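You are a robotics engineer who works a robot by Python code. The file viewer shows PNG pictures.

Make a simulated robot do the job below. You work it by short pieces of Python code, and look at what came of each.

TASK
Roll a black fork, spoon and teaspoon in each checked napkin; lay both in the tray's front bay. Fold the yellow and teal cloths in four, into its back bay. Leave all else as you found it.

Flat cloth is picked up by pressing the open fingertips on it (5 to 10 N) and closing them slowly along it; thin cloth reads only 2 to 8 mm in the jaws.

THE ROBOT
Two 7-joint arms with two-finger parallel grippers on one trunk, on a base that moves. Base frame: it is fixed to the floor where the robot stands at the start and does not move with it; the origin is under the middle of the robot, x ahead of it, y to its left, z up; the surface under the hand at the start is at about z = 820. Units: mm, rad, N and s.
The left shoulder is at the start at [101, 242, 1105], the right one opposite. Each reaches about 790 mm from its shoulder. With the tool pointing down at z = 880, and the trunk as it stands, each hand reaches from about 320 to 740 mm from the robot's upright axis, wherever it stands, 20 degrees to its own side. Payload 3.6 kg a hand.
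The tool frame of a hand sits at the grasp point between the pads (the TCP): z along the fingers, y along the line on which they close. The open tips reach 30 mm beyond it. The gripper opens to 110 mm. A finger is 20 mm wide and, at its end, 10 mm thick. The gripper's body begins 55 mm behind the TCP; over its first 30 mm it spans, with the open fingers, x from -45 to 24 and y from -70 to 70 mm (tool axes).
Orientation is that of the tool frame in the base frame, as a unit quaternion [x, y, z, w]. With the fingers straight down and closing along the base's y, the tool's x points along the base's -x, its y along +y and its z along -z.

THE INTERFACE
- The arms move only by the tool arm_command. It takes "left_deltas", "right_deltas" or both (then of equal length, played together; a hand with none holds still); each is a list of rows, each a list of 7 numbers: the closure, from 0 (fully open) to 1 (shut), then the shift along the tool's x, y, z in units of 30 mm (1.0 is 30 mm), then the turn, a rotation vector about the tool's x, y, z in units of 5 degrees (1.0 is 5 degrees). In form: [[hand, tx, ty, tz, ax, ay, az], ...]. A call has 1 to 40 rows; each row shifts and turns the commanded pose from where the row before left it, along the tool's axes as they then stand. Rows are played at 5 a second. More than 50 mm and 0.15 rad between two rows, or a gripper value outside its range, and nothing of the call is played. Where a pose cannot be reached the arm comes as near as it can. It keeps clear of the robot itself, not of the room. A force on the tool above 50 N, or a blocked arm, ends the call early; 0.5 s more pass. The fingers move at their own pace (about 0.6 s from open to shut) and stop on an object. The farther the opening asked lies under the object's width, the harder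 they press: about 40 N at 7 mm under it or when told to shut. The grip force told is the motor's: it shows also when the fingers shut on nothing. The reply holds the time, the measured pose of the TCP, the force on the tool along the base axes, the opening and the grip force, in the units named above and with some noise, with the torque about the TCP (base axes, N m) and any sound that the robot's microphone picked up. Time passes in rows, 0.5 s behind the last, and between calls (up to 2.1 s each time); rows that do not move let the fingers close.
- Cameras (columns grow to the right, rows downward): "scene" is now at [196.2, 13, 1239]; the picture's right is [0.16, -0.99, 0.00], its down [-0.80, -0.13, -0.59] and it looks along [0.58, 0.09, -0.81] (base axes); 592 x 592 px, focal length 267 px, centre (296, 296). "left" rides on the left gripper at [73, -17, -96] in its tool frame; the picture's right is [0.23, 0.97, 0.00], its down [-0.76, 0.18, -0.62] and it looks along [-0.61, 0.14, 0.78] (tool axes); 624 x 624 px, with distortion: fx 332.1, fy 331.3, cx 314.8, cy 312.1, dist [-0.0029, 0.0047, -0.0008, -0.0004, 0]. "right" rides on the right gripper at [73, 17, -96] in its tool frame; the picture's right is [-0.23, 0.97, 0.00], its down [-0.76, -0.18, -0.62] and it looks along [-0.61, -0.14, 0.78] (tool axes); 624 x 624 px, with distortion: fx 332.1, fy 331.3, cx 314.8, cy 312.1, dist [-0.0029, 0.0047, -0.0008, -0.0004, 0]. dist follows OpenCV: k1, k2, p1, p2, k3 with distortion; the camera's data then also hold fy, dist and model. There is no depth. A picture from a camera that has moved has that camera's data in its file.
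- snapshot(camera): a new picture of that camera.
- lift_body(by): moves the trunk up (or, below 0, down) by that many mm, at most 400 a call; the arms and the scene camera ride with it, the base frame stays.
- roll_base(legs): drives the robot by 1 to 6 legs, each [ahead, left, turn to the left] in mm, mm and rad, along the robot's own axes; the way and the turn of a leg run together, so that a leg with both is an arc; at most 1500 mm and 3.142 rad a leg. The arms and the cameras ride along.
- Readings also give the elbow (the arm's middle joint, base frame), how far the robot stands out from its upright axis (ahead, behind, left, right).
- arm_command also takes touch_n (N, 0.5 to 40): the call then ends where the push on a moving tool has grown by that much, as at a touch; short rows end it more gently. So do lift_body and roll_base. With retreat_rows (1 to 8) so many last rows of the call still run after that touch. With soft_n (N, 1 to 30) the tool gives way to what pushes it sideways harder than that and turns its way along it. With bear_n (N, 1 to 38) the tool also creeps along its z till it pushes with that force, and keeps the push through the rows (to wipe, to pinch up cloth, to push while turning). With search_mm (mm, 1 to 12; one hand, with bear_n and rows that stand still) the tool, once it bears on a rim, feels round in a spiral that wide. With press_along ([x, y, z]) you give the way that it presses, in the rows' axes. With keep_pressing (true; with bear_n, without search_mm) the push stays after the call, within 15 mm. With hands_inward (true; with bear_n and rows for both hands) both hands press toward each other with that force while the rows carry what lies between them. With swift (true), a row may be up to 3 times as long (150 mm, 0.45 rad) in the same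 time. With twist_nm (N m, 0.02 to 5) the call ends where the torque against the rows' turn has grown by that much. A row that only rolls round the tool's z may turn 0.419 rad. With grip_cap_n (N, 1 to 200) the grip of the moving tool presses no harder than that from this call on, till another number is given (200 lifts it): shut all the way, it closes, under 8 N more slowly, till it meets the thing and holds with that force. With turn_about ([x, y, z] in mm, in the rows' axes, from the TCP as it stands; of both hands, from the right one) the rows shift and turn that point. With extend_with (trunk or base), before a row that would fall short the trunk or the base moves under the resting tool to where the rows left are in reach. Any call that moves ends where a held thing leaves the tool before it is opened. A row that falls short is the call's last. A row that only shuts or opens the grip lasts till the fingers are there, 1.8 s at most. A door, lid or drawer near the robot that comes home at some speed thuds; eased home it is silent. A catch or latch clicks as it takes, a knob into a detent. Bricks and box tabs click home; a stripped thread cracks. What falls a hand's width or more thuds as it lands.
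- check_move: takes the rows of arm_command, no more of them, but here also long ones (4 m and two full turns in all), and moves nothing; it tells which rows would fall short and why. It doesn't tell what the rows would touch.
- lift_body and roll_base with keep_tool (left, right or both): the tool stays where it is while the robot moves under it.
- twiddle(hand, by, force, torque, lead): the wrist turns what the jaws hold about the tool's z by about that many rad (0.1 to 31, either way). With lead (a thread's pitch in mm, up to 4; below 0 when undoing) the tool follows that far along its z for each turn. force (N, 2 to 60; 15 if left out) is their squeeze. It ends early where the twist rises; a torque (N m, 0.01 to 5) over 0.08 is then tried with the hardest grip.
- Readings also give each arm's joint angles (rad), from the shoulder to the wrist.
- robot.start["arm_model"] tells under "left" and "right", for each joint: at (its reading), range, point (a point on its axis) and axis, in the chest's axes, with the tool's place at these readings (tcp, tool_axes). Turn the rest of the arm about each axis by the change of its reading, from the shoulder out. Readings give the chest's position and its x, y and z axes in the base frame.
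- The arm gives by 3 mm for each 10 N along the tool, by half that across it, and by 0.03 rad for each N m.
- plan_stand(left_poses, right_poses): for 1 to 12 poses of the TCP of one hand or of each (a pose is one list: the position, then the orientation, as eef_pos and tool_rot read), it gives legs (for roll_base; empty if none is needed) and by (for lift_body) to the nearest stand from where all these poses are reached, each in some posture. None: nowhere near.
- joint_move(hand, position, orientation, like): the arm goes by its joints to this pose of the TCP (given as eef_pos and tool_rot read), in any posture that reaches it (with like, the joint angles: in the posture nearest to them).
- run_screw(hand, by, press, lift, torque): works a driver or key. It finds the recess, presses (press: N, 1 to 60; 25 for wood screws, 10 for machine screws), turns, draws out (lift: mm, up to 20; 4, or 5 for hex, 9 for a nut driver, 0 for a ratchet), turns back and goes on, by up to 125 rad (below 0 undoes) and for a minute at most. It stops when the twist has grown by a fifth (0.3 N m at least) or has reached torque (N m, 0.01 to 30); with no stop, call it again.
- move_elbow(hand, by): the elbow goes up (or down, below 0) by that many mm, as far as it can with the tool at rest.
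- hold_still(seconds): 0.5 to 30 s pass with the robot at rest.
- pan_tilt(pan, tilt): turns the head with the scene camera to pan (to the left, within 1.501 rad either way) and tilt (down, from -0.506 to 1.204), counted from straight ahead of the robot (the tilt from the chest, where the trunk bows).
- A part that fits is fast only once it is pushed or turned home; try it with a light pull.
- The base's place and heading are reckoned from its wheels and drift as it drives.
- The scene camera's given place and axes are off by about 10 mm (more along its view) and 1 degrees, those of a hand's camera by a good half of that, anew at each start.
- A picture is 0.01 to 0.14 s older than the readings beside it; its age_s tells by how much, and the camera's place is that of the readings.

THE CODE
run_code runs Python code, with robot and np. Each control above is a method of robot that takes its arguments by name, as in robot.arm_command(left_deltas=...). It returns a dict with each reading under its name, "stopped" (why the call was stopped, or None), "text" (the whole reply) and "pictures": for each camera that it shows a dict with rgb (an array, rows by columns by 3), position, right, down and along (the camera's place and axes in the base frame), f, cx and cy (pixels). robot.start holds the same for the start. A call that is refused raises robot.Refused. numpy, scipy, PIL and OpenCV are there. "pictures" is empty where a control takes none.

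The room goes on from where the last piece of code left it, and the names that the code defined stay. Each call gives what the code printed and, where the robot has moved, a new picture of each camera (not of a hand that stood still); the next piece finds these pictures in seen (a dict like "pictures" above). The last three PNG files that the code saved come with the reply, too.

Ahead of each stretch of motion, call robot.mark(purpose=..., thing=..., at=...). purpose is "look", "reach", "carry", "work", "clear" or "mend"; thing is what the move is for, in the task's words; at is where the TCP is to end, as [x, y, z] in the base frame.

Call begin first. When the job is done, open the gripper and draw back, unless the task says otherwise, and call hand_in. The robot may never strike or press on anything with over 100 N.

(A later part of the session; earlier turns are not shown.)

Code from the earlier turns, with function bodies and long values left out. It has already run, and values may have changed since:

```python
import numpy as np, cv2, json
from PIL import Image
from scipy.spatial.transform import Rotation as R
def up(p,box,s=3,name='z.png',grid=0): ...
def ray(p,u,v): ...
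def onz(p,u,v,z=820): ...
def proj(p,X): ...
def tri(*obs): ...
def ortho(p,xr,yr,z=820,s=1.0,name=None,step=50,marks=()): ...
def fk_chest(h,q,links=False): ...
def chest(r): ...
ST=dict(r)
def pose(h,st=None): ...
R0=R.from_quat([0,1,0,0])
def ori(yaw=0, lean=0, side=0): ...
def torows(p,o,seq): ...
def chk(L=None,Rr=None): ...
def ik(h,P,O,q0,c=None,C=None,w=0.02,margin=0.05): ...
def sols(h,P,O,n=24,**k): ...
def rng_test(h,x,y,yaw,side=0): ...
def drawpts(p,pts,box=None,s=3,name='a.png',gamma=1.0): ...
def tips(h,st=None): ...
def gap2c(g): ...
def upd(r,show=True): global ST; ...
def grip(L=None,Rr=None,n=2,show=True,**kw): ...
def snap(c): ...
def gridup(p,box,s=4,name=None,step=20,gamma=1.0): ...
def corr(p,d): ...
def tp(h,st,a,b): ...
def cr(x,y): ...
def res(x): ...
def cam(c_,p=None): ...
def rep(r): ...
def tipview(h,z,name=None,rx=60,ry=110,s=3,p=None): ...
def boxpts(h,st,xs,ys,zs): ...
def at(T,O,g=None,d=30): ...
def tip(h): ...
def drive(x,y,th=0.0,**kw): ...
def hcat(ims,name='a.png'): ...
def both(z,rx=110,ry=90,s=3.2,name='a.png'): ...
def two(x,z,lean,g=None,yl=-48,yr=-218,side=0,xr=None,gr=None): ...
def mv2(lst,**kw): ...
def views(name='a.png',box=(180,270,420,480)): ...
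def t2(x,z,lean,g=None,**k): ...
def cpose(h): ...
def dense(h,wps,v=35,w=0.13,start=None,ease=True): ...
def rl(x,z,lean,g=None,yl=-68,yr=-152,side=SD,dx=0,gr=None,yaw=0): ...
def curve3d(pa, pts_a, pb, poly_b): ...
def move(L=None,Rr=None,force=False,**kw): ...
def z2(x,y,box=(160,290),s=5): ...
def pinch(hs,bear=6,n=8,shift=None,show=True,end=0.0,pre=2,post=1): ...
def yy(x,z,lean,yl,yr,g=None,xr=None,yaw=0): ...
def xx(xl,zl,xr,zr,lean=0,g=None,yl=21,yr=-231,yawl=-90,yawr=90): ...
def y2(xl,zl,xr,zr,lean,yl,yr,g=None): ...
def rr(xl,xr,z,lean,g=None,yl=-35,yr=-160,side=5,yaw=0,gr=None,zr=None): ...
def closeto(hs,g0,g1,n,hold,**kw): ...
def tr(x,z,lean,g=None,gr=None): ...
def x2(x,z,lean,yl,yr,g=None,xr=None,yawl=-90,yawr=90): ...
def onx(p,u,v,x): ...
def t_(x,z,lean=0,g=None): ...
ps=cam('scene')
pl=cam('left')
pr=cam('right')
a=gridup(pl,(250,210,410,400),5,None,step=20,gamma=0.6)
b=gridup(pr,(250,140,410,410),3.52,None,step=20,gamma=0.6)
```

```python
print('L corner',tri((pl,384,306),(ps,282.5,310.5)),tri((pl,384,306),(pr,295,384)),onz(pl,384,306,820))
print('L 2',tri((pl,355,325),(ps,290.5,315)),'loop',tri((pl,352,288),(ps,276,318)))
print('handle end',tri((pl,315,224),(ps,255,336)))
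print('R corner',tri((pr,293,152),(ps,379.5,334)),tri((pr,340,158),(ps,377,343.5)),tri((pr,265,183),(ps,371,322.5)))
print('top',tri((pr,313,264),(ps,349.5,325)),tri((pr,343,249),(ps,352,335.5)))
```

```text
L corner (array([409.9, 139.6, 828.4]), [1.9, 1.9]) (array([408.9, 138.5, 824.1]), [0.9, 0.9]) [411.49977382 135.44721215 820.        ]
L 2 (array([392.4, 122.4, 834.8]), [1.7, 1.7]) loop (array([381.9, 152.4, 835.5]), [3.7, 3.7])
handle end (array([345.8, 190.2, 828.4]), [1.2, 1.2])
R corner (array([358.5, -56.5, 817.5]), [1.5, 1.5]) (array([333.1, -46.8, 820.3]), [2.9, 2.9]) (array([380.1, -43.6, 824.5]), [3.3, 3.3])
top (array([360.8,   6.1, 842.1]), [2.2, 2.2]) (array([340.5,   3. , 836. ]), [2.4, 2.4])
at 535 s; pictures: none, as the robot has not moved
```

```python
robot.mark(purpose='mend',thing='red checked napkin',at=[372,43,853])
mv2([x2(388,880,0,150,-46,42,xr=346),x2(397,852,0,139,-51,40,xr=346)],v=20,hold=1)
both(822,rx=70,ry=70,s=4.5,name='a.png')
```

```text
t=536.4 stopped=None
 l [397.6, 139.6, 882.8] F[-0.2, 0.4, 0.4] gap 40.6 grip 0.2
 r [345.4, -51.8, 882.3] F[-0.2, -0.6, -0.3] gap 41.2 grip 0.1
at 536 s; pictures: scene, right, left, a.png
```

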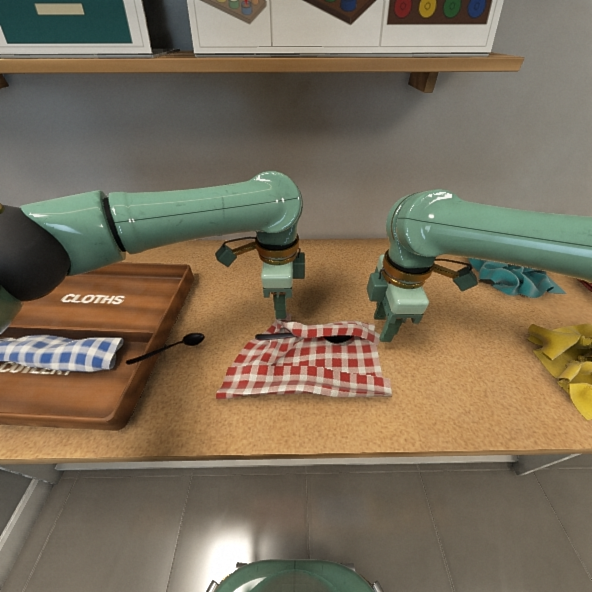

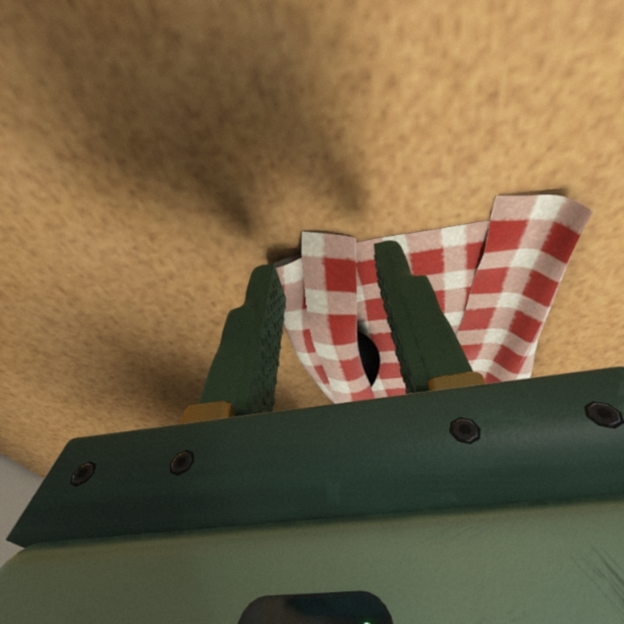

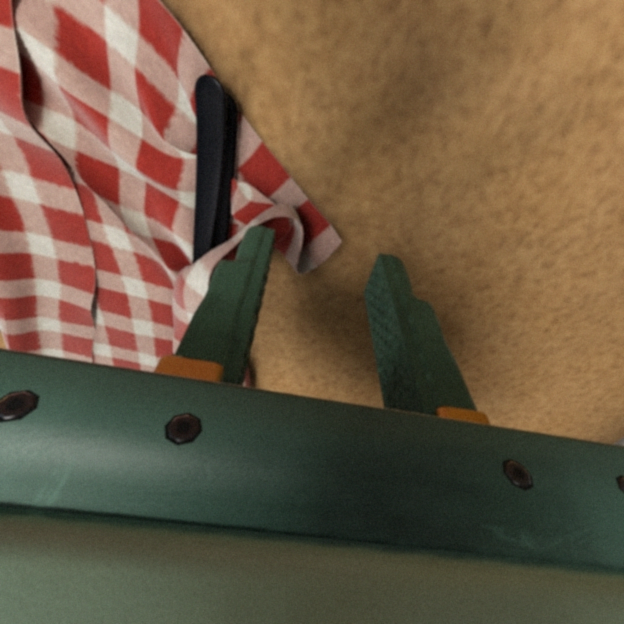

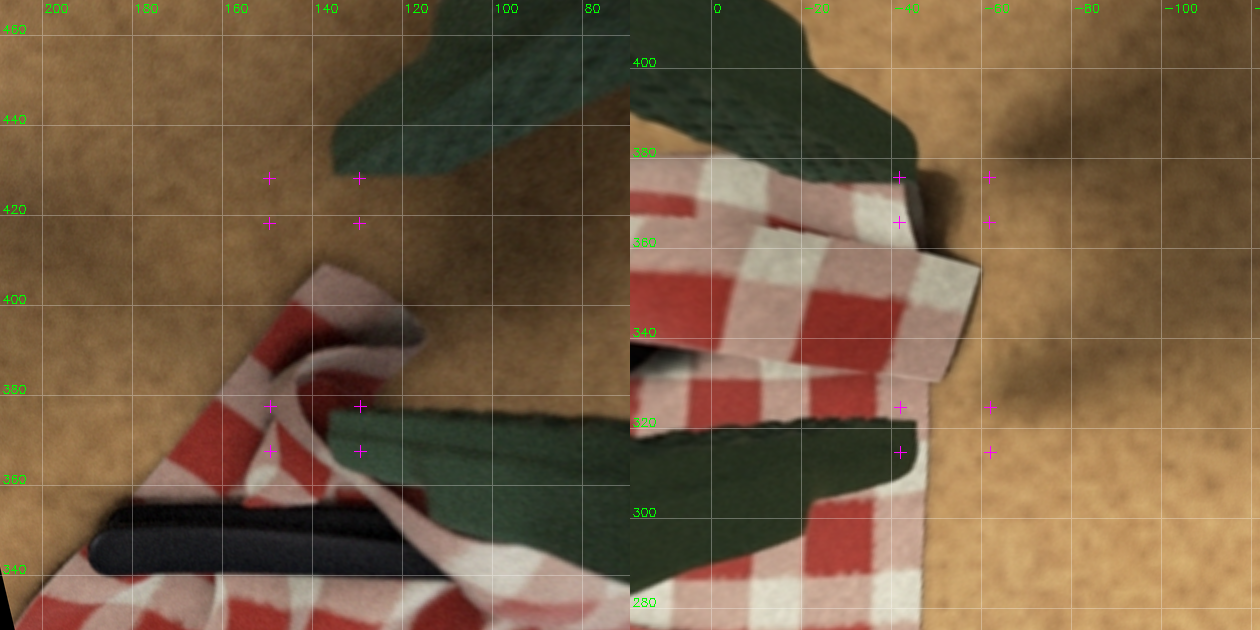

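```python
L=[at([397,137,836],ori(-90,0),36),at([397,137,823.5],ori(-90,0),36)]
Rr=[at([351,-51,836],ori(90,0),28),at([351,-51,824],ori(90,0),28)]
move(L,Rr,v=12,hold=1,show=False)
pinch(['left','right'],6,8,{'left':[2,0,0],'right':[-2,0,0]},pre=2,post=3)
both(822,rx=70,ry=70,s=4.5,name='a.png')
if ST['left_finger_gap']>1.2 and ST['right_finger_gap']>1.2:
    L=[at([402,142,838],ori(-88,0)),at([420,175,856],ori(-80,0))]
    Rr=[at([356,-51,842],ori(90,0)),at([395,-51,866],ori(90,0))]
    move(L,Rr,v=12,hold=1)
ps=cam('scene');up(ps,(190,260,440,430),5,'c.png')
```

```text
t=546.6 stopped=None
 l [397.7, 136.5, 850.4] F[-1.1, 0.8, 6.2] gap 2.0 grip 24.5
 r [349.6, -50.0, 849.4] F[-0.8, -0.9, 6.7] gap 1.7 grip 23.8
t=548.4 stopped=None
 l [420.2, 172.3, 886.5] F[-0.5, -6.9, 0.8] gap 2.0 grip 24.4
 r [394.9, -49.3, 896.0] F[0.2, 6.7, -0.8] gap 1.7 grip 24.1
at 548 s; pictures: scene, right, left, a.png, c.png
```

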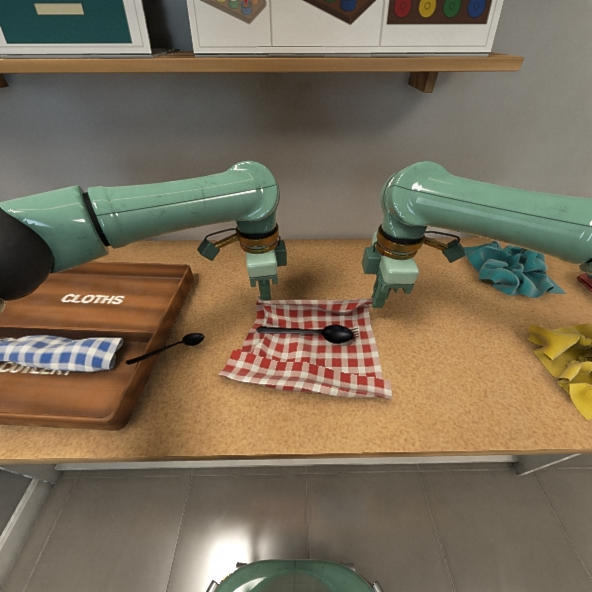

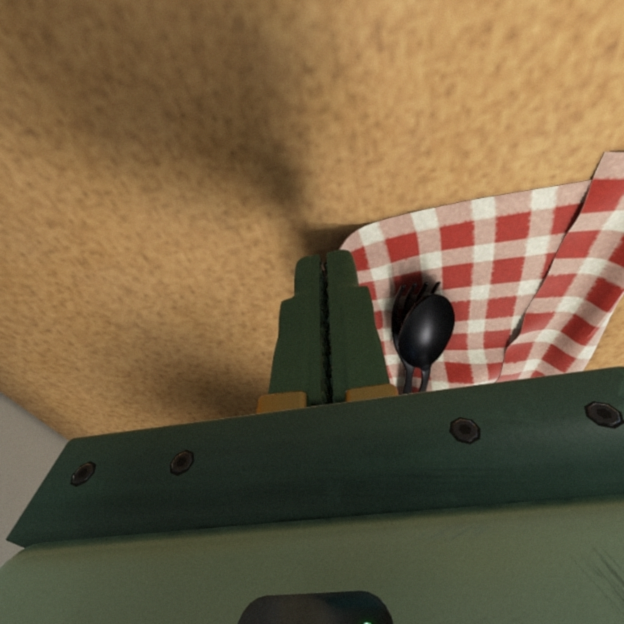

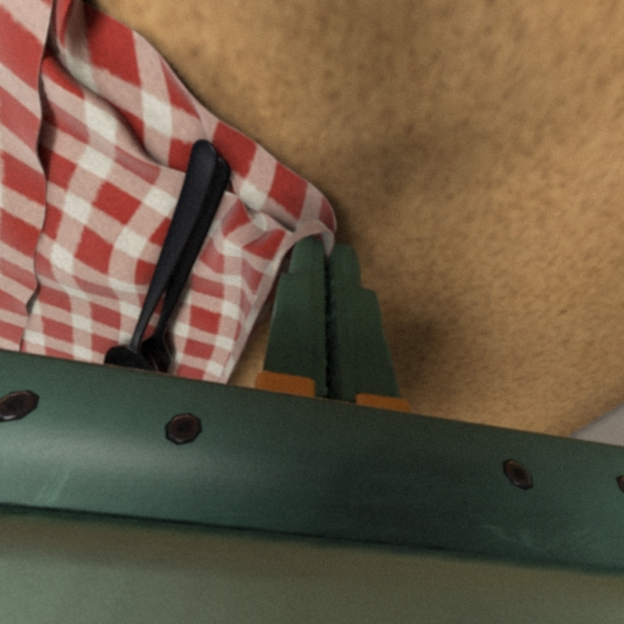

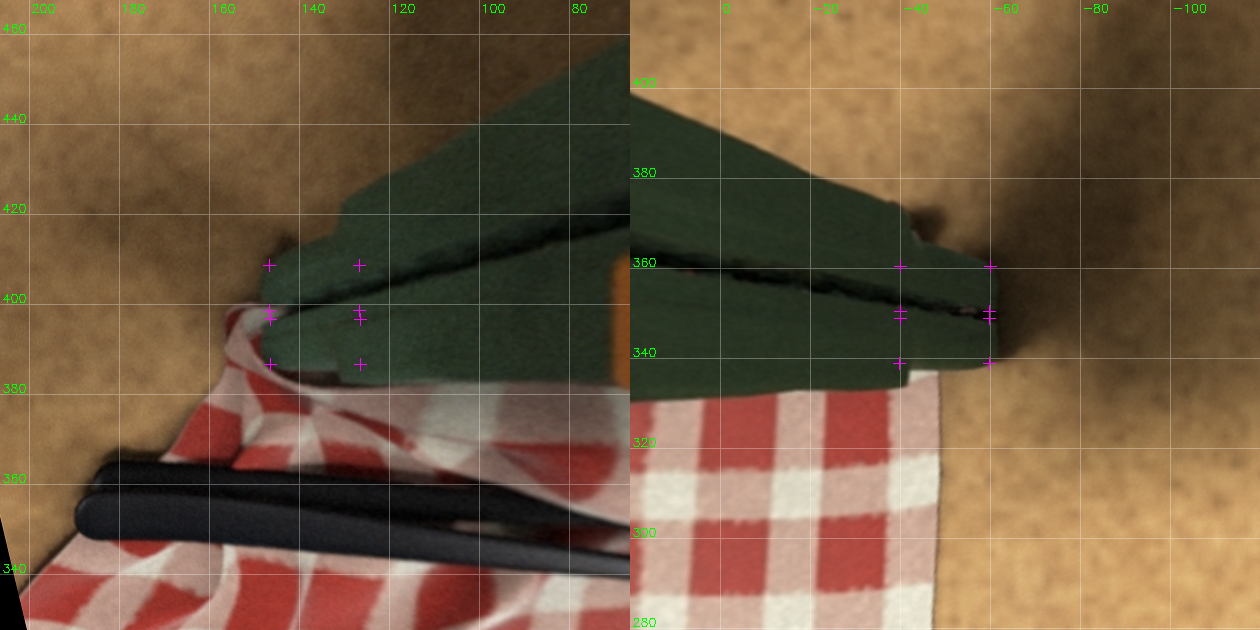

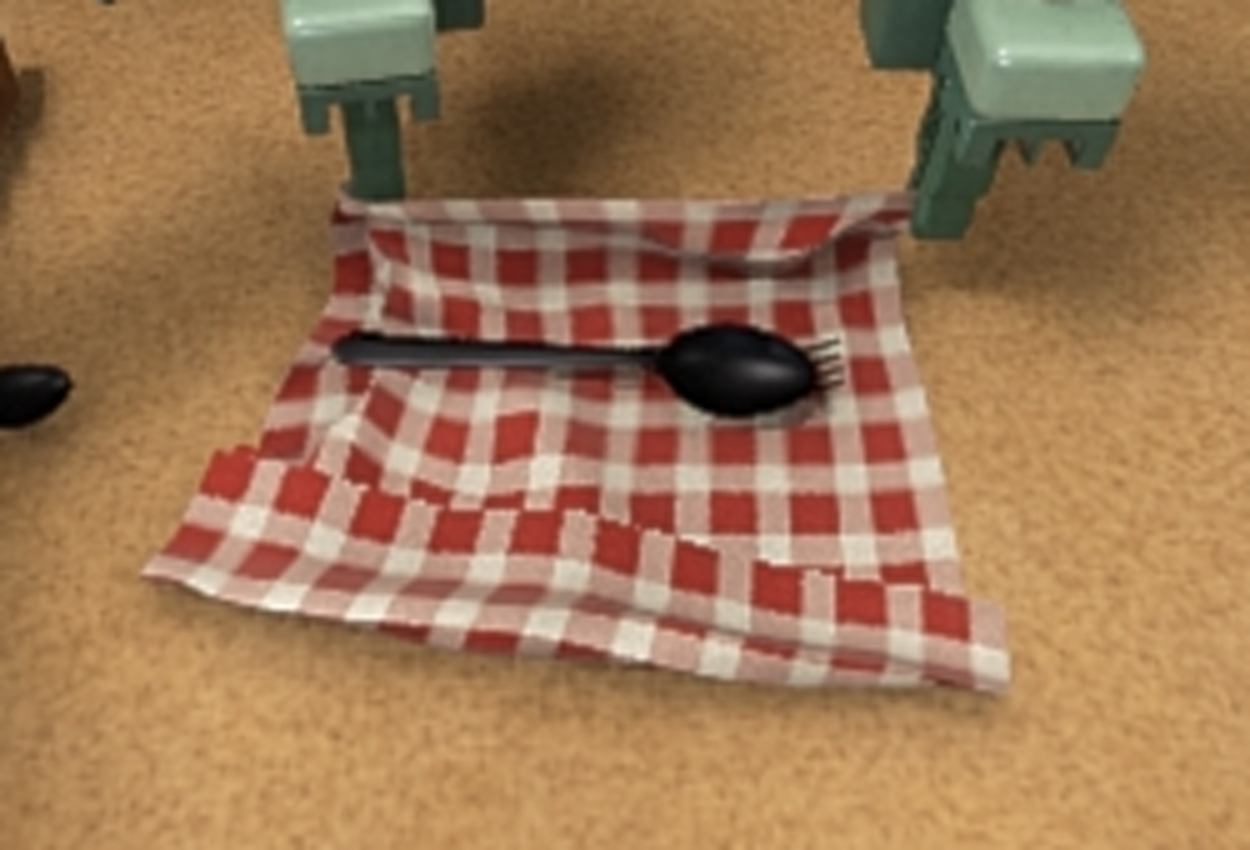

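```python
L=[at([432,170,842],ori(-84,0)),at([444,170,827],ori(-88,0))]
Rr=[at([420,-49,848],ori(90,0)),at([440,-48,830],ori(90,0))]
move(L,Rr,v=12,hold=1)
closeto(['left'],0,24,3,1)
robot.mark(purpose='mend',thing='black teaspoon',at=[318,352,925])
move([at([446,172,855],ori(-88,0),34),at([400,250,900],ori(-80,0),44),at([322,335,905],ori(-65,0),44)],v=26,hold=1)
ps=cam('scene');up(ps,(100,260,440,430),4,'c.png')
pl=cam('left');tipview('left',840,'a.png',rx=100,ry=120,s=4)
```

```text
t=550.0 stopped=None
 l [444.5, 170.9, 856.5] F[-0.2, -6.6, 0.8] gap 2.0 grip 25.0
 r [439.6, -48.4, 860.1] F[-0.5, 6.4, -0.3] gap 1.7 grip 24.3
t=551.9 stopped=None
 l [444.8, 170.9, 856.5] F[0.1, 0.3, 0.7] gap 24.1 grip 0.2
 r [440.3, -50.9, 859.1] F[-0.1, -0.2, -0.2] gap 1.7 grip 23.9
t=554.5 stopped=None
 l [321.0, 335.8, 934.8] F[0.2, 0.3, 0.4] gap 43.2 grip 0.2
 r [440.2, -51.2, 859.1] F[0.1, -0.6, -0.4] gap 1.7 grip 24.1
at 554 s; pictures: scene, right, left, c.png, a.png
```

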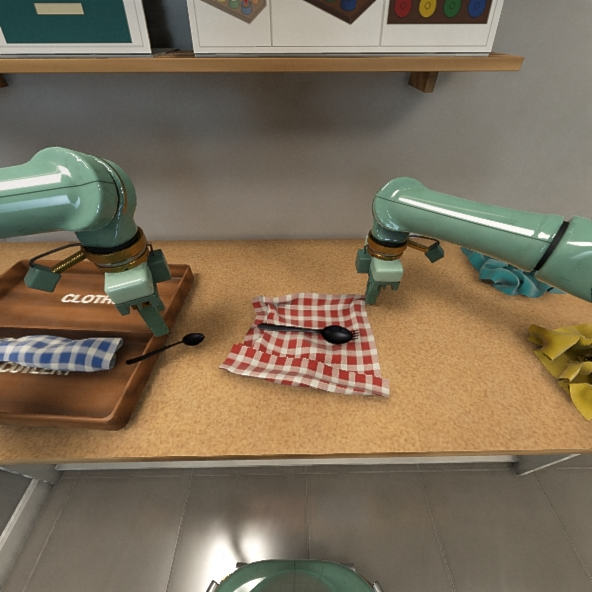

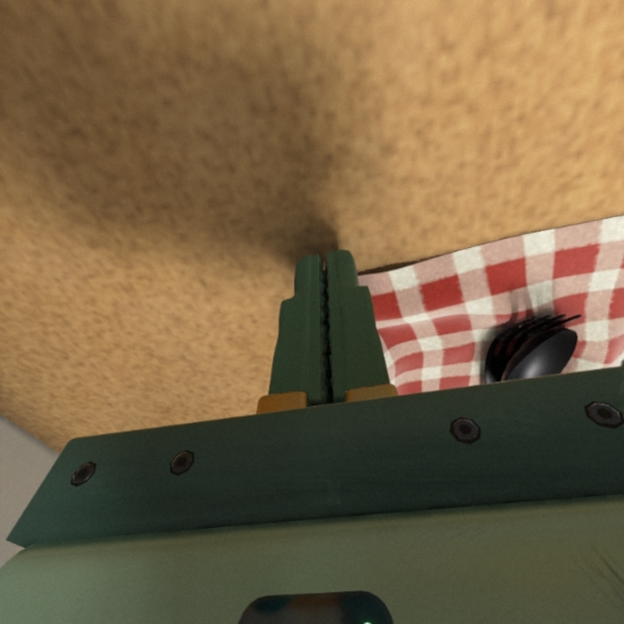

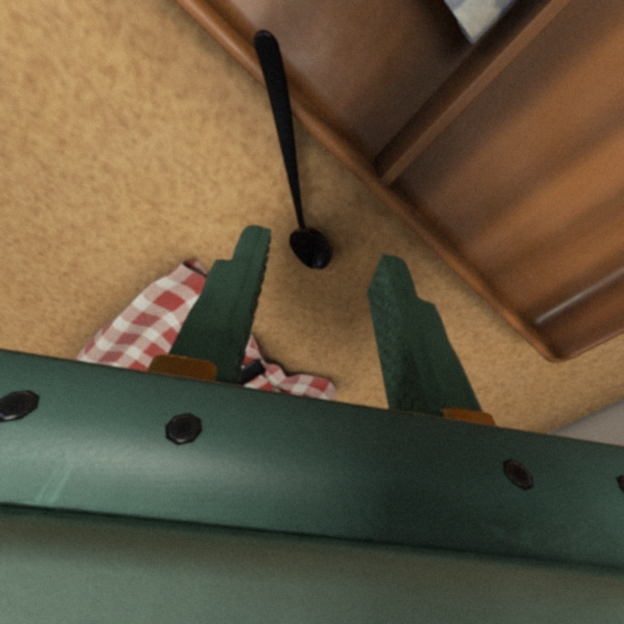

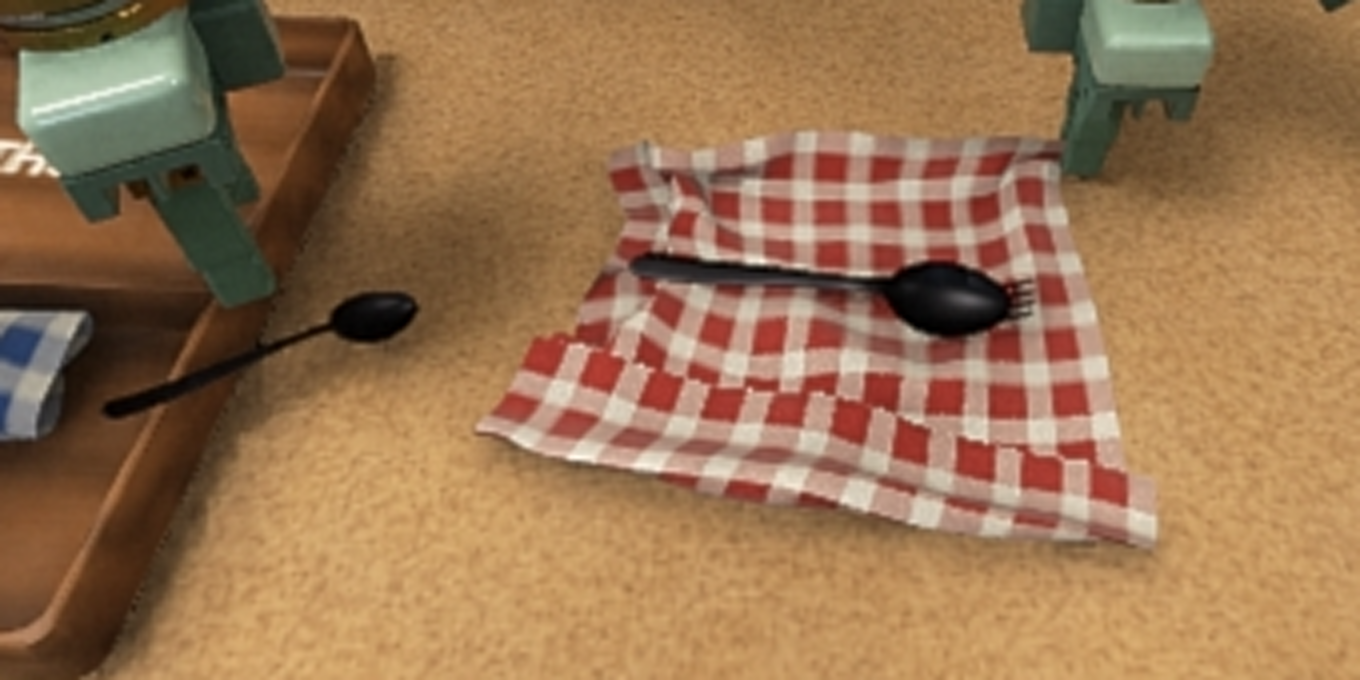

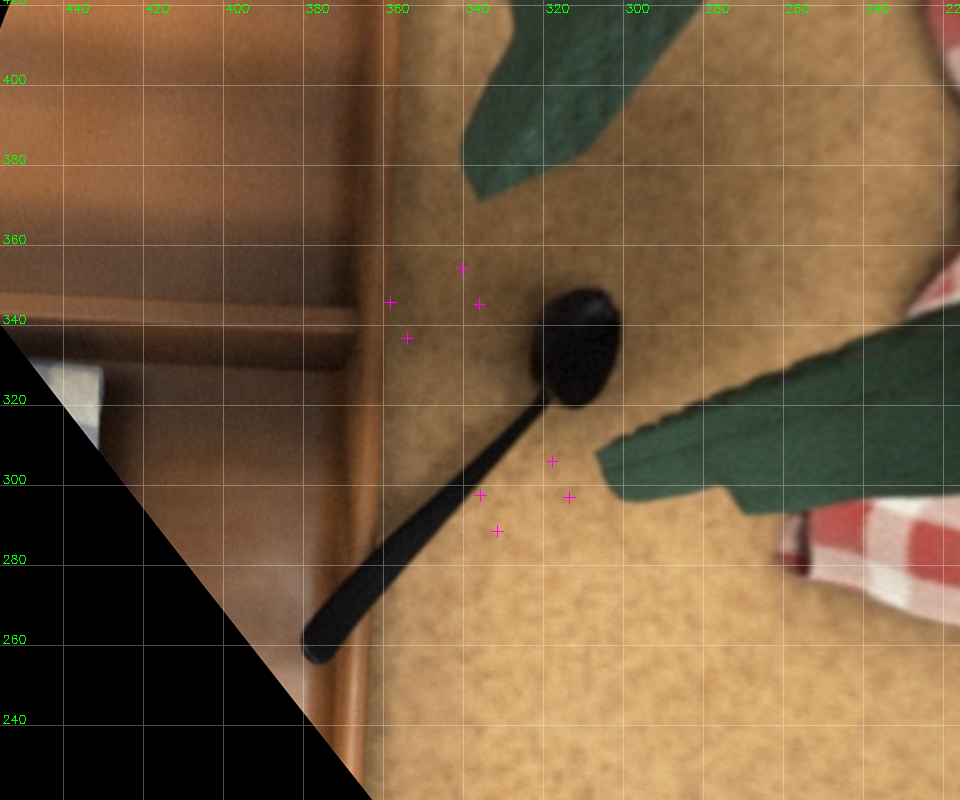

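```python
a=gridup(pl,(220,20,370,290),3.3,None,step=20,gamma=0.5)
b=gridup(ps,(115,315,215,375),9,None,step=10,gamma=0.5)
Image.fromarray(a).save('a.png');Image.fromarray(b).save('b.png')
print('end',tri((pl,263,32),(ps,126,362)),'neck',tri((pl,302,228),(ps,182.5,341)),'tip',tri((pl,321,268),(ps,204,336.5)))
print(curve3d(pl,[(275,80),(285,130),(294,180)],ps,[(126,362),(150,353.5),(165,347.5),(182.5,341)]))
ortho(ps,(200,500),(-100,300),826,3,'c.png',step=20)
```

```text
end (array([262.2, 380.2, 875.5]), [1.0, 1.0]) neck (array([323.5, 319.1, 842.6]), [1.9, 1.9]) tip (array([357.1, 293.5, 814.2]), [1.0, 1.0])
[(array([271.7, 371.8, 870. ]), 0.1), (array([284.5, 359. , 862.5]), 0.2), (array([300.5, 342.8, 856. ]), 0.1)]
at 554 s; pictures: a.png, b.png, c.png
```

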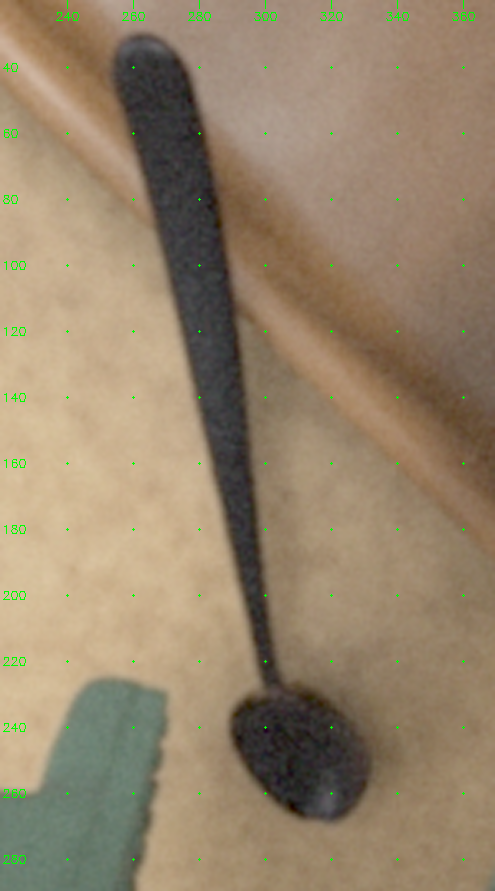

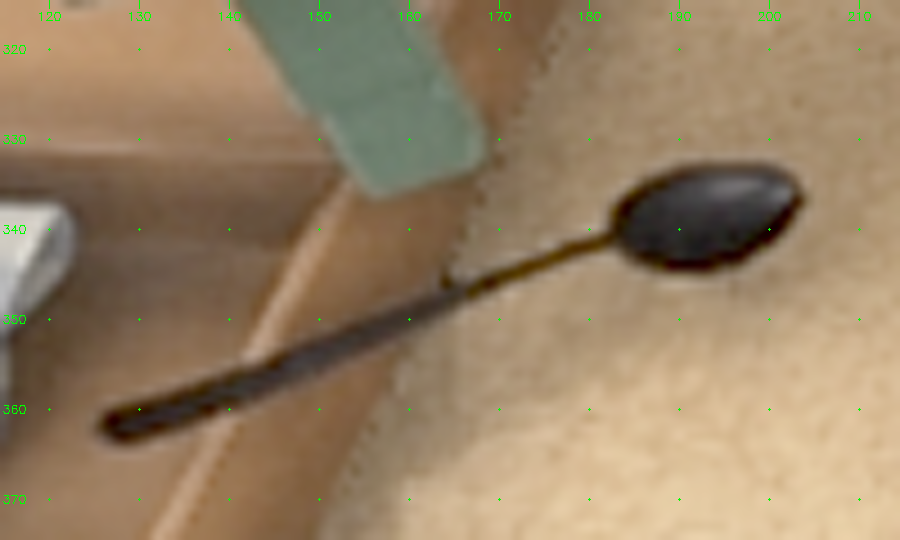

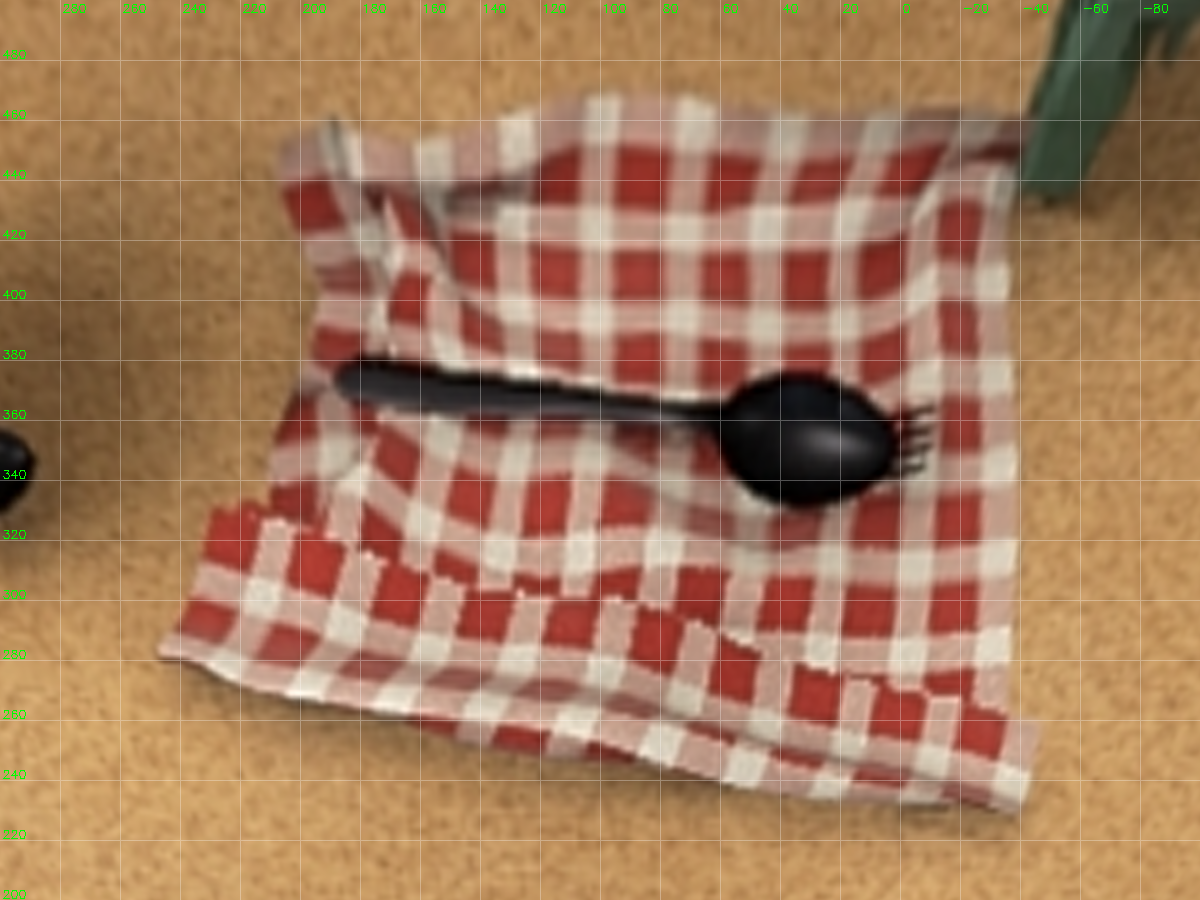

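```python
def tsO(tilt,az=47.5): return R.from_euler('z',az,degrees=True)*R.from_euler('x',tilt,degrees=True)*R.from_euler('z',-90,degrees=True)*R0
O=tsO(20);zt=O.apply([0,0,1]);print(zt,O.apply([1,0,0]))
Hp=np.array([312.5,330.5,849.0])
move([at(Hp-zt*30+[0,0,0],tsO(14),30),at(Hp-zt*14,O,26)],v=14,hold=1)
pl=cam('left');drawpts(pl,[Hp,Hp+zt*6,tip('left')],(200,60,450,380),3,'a.png',0.6)
```

```text
[-0.2521637   0.23106546 -0.93969262] [-0.69281407  0.63484713  0.34202014]
t=556.4 stopped=None
 l [323.1, 321.1, 891.0] F[0.3, 0.4, 0.6] gap 25.2 grip 0.1
 r [440.2, -51.1, 859.2] F[0.0, -0.5, -0.5] gap 1.7 grip 23.9
at 556 s; pictures: scene, left, a.png
```

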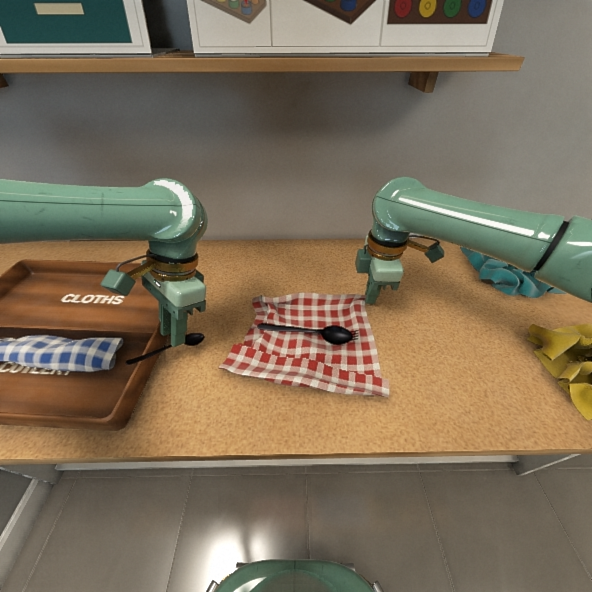

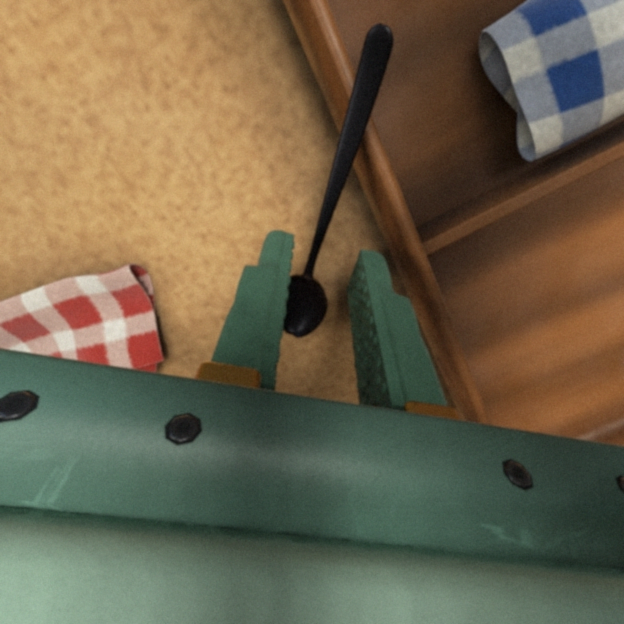

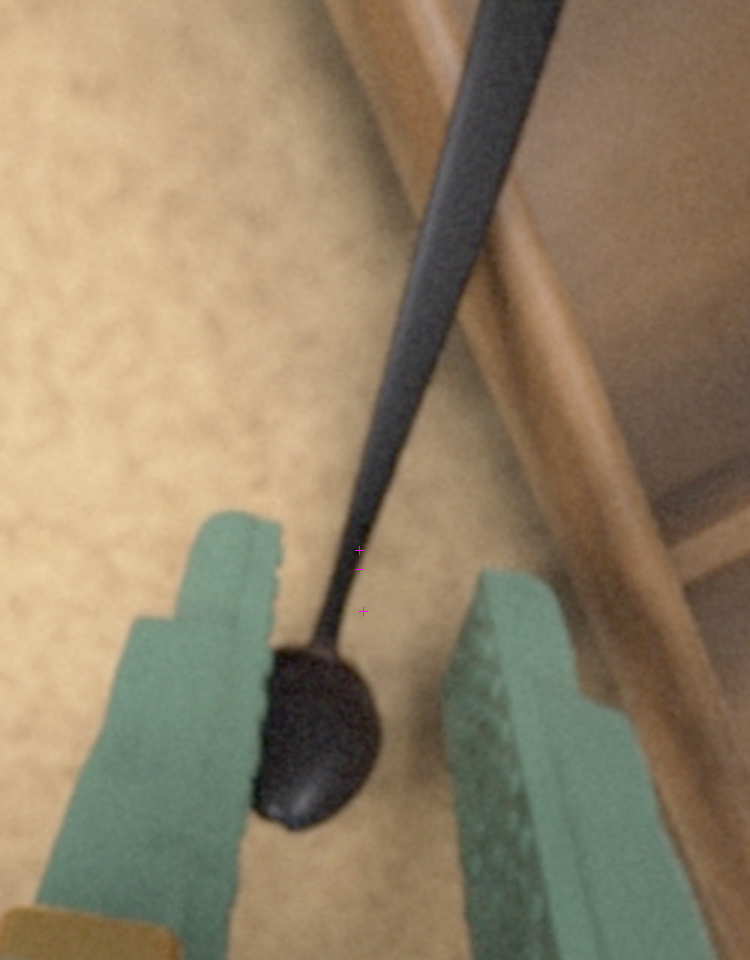

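```python
move([at(Hp+zt*6,O,22)],v=8,show=False)
closeto(['left'],22,0,4,3,grip_cap_n=20)
if ST['left_finger_gap']>0.8:
    robot.mark(purpose='carry',thing='black teaspoon',at=[342,115,855])
    move([at(Hp+zt*6+[4,-6,18],tsO(19)),at([330,250,885],tsO(12,30)),at([340,150,872],tsO(3,3)),at([342,116,846],tsO(0,-5))],v=24,hold=1)
ps=cam('scene');up(ps,(200,260,440,430),5,'c.png')
pl=cam('left');drawpts(pl,[],(150,0,500,400),2.5,'a.png',0.6)
```

```text
t=560.0 stopped=None
 l [318.8, 324.5, 870.8] F[-0.4, 0.2, 2.0] gap 4.6 grip 21.4
 r [440.0, -51.0, 859.4] F[-0.1, -0.4, -0.5] gap 1.7 grip 24.0
t=562.9 stopped=None
 l [342.4, 115.9, 877.3] F[0.0, 0.4, 0.2] gap 4.6 grip 21.5
 r [440.2, -51.0, 859.3] F[0.0, -0.4, -0.5] gap 1.7 grip 24.1
at 563 s; pictures: scene, left, c.png, a.png
```

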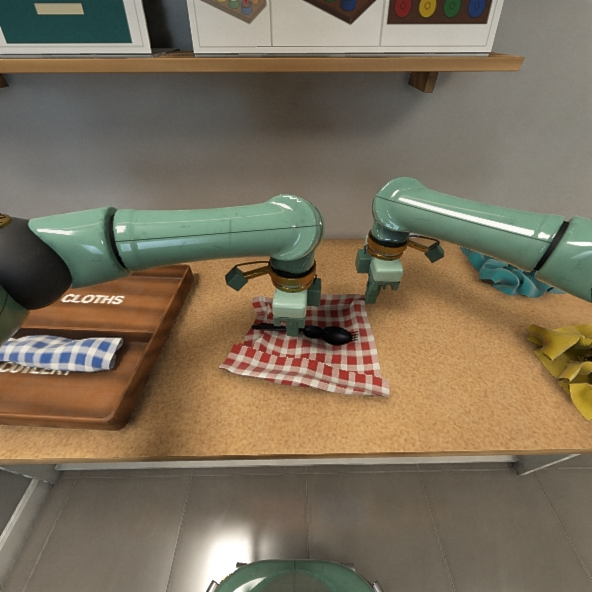

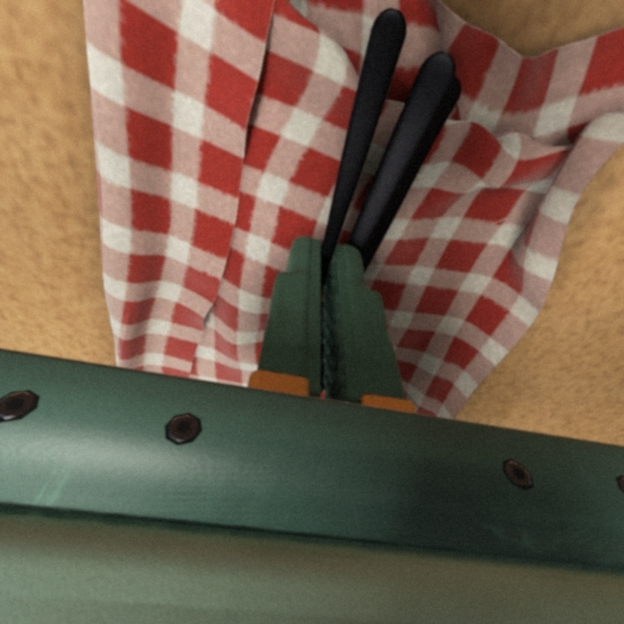

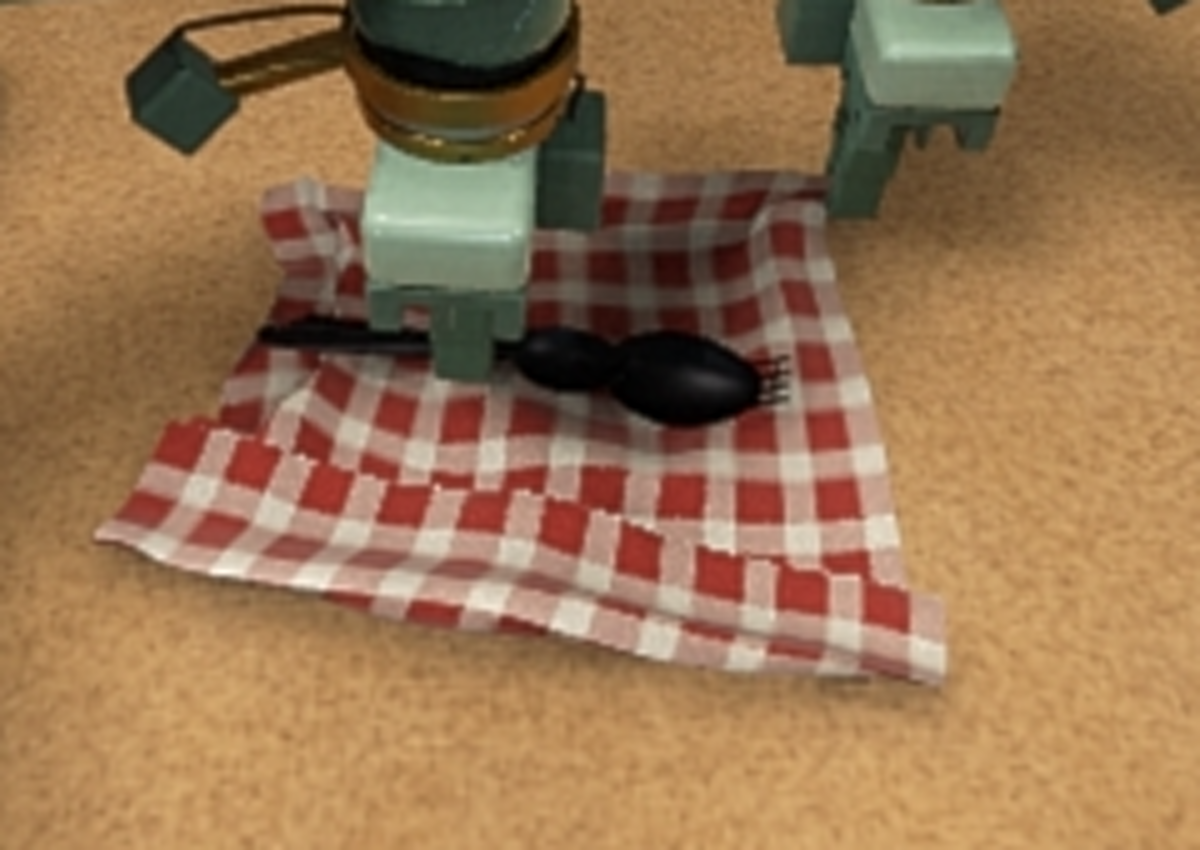

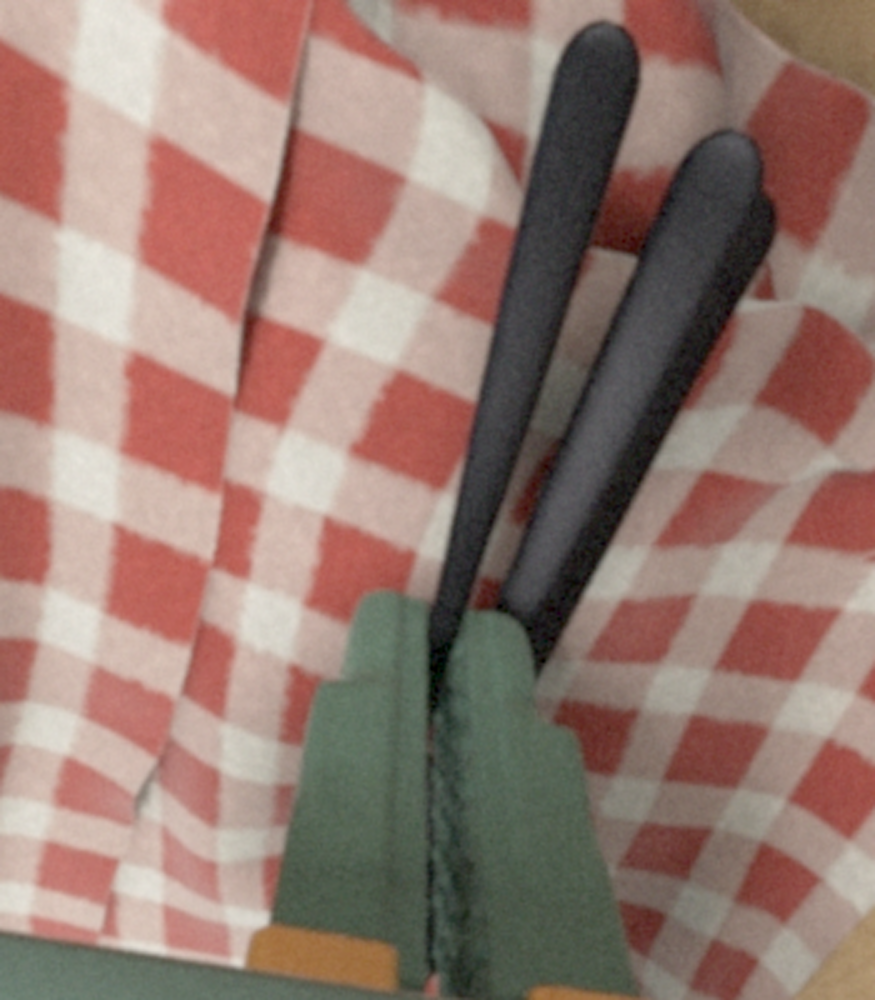

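```python
move([at([342,114,824],tsO(0,-5))],v=8,hold=1)
closeto(['left'],0,13,3,1)
robot.mark(purpose='mend',thing='red checked napkin',at=[435,200,900])
move([at([342,115,852],tsO(0,-5),16),at([385,165,880],ori(-60,0),34),at([432,205,872],ori(-10,0),40)],v=22,w=0.14,hold=1)
ps=cam('scene');up(ps,(200,260,440,430),5,'c.png')
pl=cam('left');tipview('left',823,'a.png',rx=110,ry=110,s=4)
```

```text
t=564.3 stopped=None
 l [342.3, 114.6, 853.8] F[-0.1, 0.4, 0.8] gap 4.9 grip 22.0
 r [440.1, -51.0, 859.4] F[0.1, -0.4, -0.4] gap 1.7 grip 24.3
t=565.7 stopped=None
 l [342.2, 114.5, 854.0] F[-0.1, 0.4, 0.4] gap 13.0 grip 0.0
 r [440.1, -51.1, 859.3] F[-0.1, -0.4, -0.4] gap 1.7 grip 24.0
t=568.9 stopped=None
 l [432.7, 205.1, 901.4] F[-0.1, 0.5, 0.6] gap 40.3 grip 0.0
 r [440.1, -51.1, 859.3] F[-0.1, -0.5, -0.3] gap 1.7 grip 23.8
at 569 s; pictures: scene, left, c.png, a.png
```

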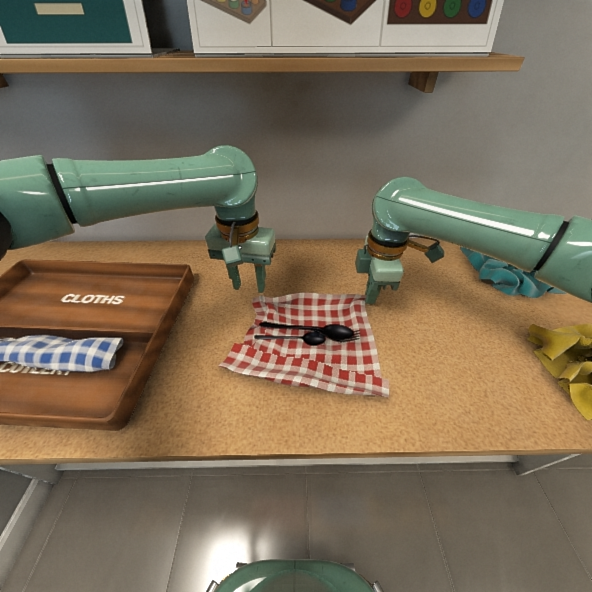

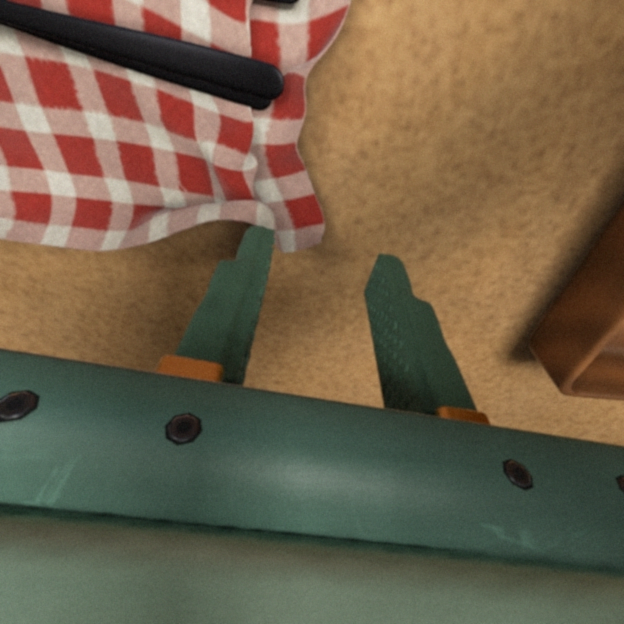

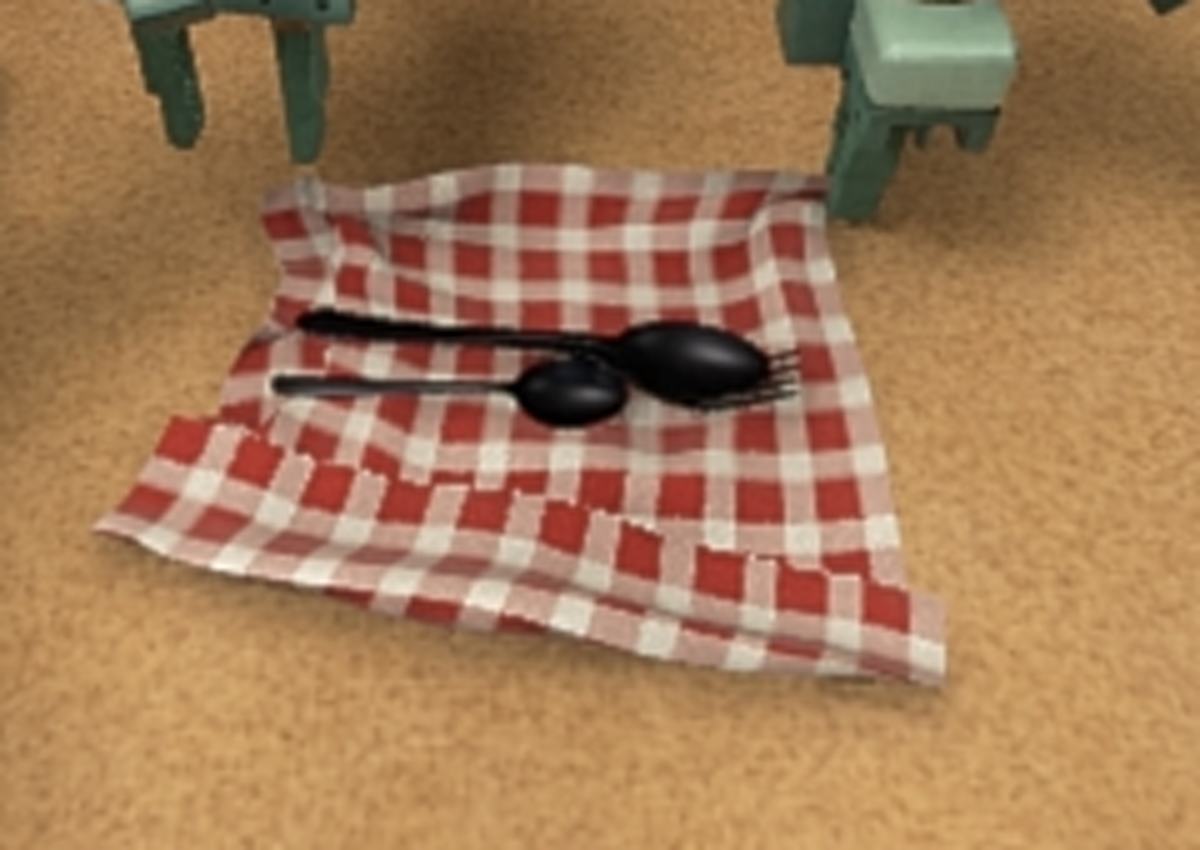

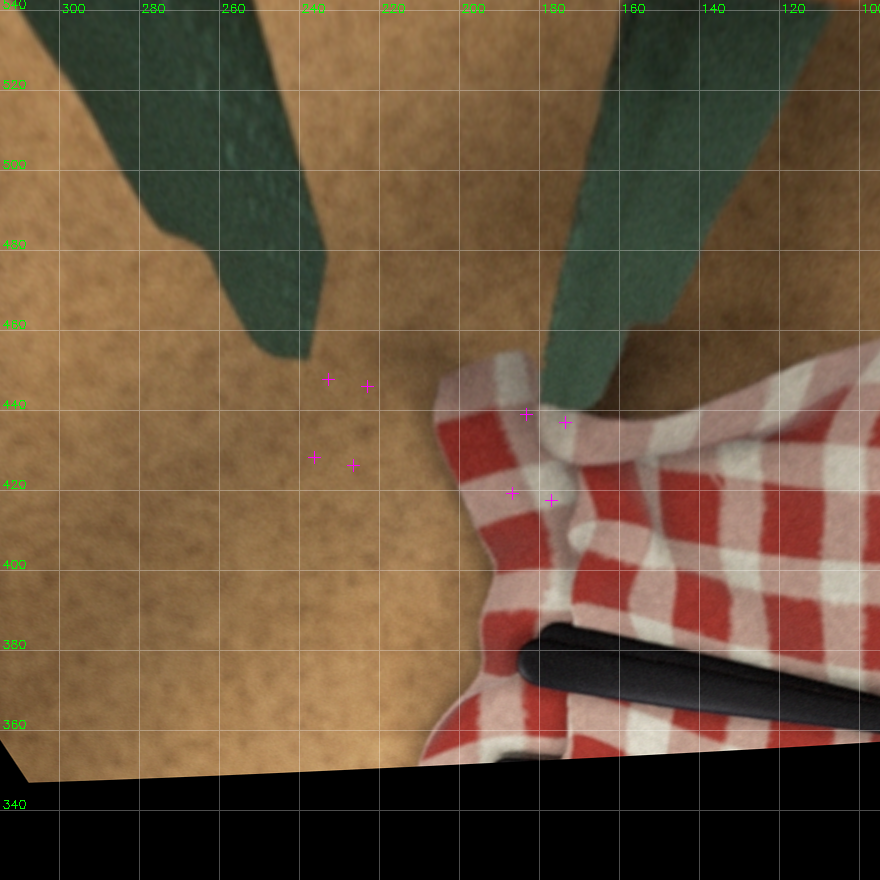

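```python
move([at([439,202,845],ori(6,0),32),at([439,201,823.5],ori(10,0),30)],v=12,hold=1,show=False,grip_cap_n=25)
pinch(['left'],6,7,[1,-7,0],pre=2,post=3)
tipview('left',823,'a.png',rx=80,ry=80,s=4)
if ST['left_finger_gap']>1.2:
    move([at([442,200,832],ori(8,0)),at([452,228,834],ori(2,0))],v=8,hold=1)
ps=cam('scene');up(ps,(200,260,440,430),5,'c.png')
```

```text
t=573.2 stopped=None
 l [440.2, 194.3, 848.2] F[-0.2, 2.5, 5.7] gap 1.7 grip 24.3
 r [440.0, -50.9, 859.2] F[0.0, -0.3, -0.2] gap 1.7 grip 24.2
t=574.9 stopped=None
 l [451.7, 227.9, 863.7] F[-0.4, -0.2, 0.1] gap 1.7 grip 24.7
 r [440.1, -51.1, 859.4] F[0.0, -0.4, -0.4] gap 1.7 grip 24.3
at 575 s; pictures: scene, left, a.png, c.png
```

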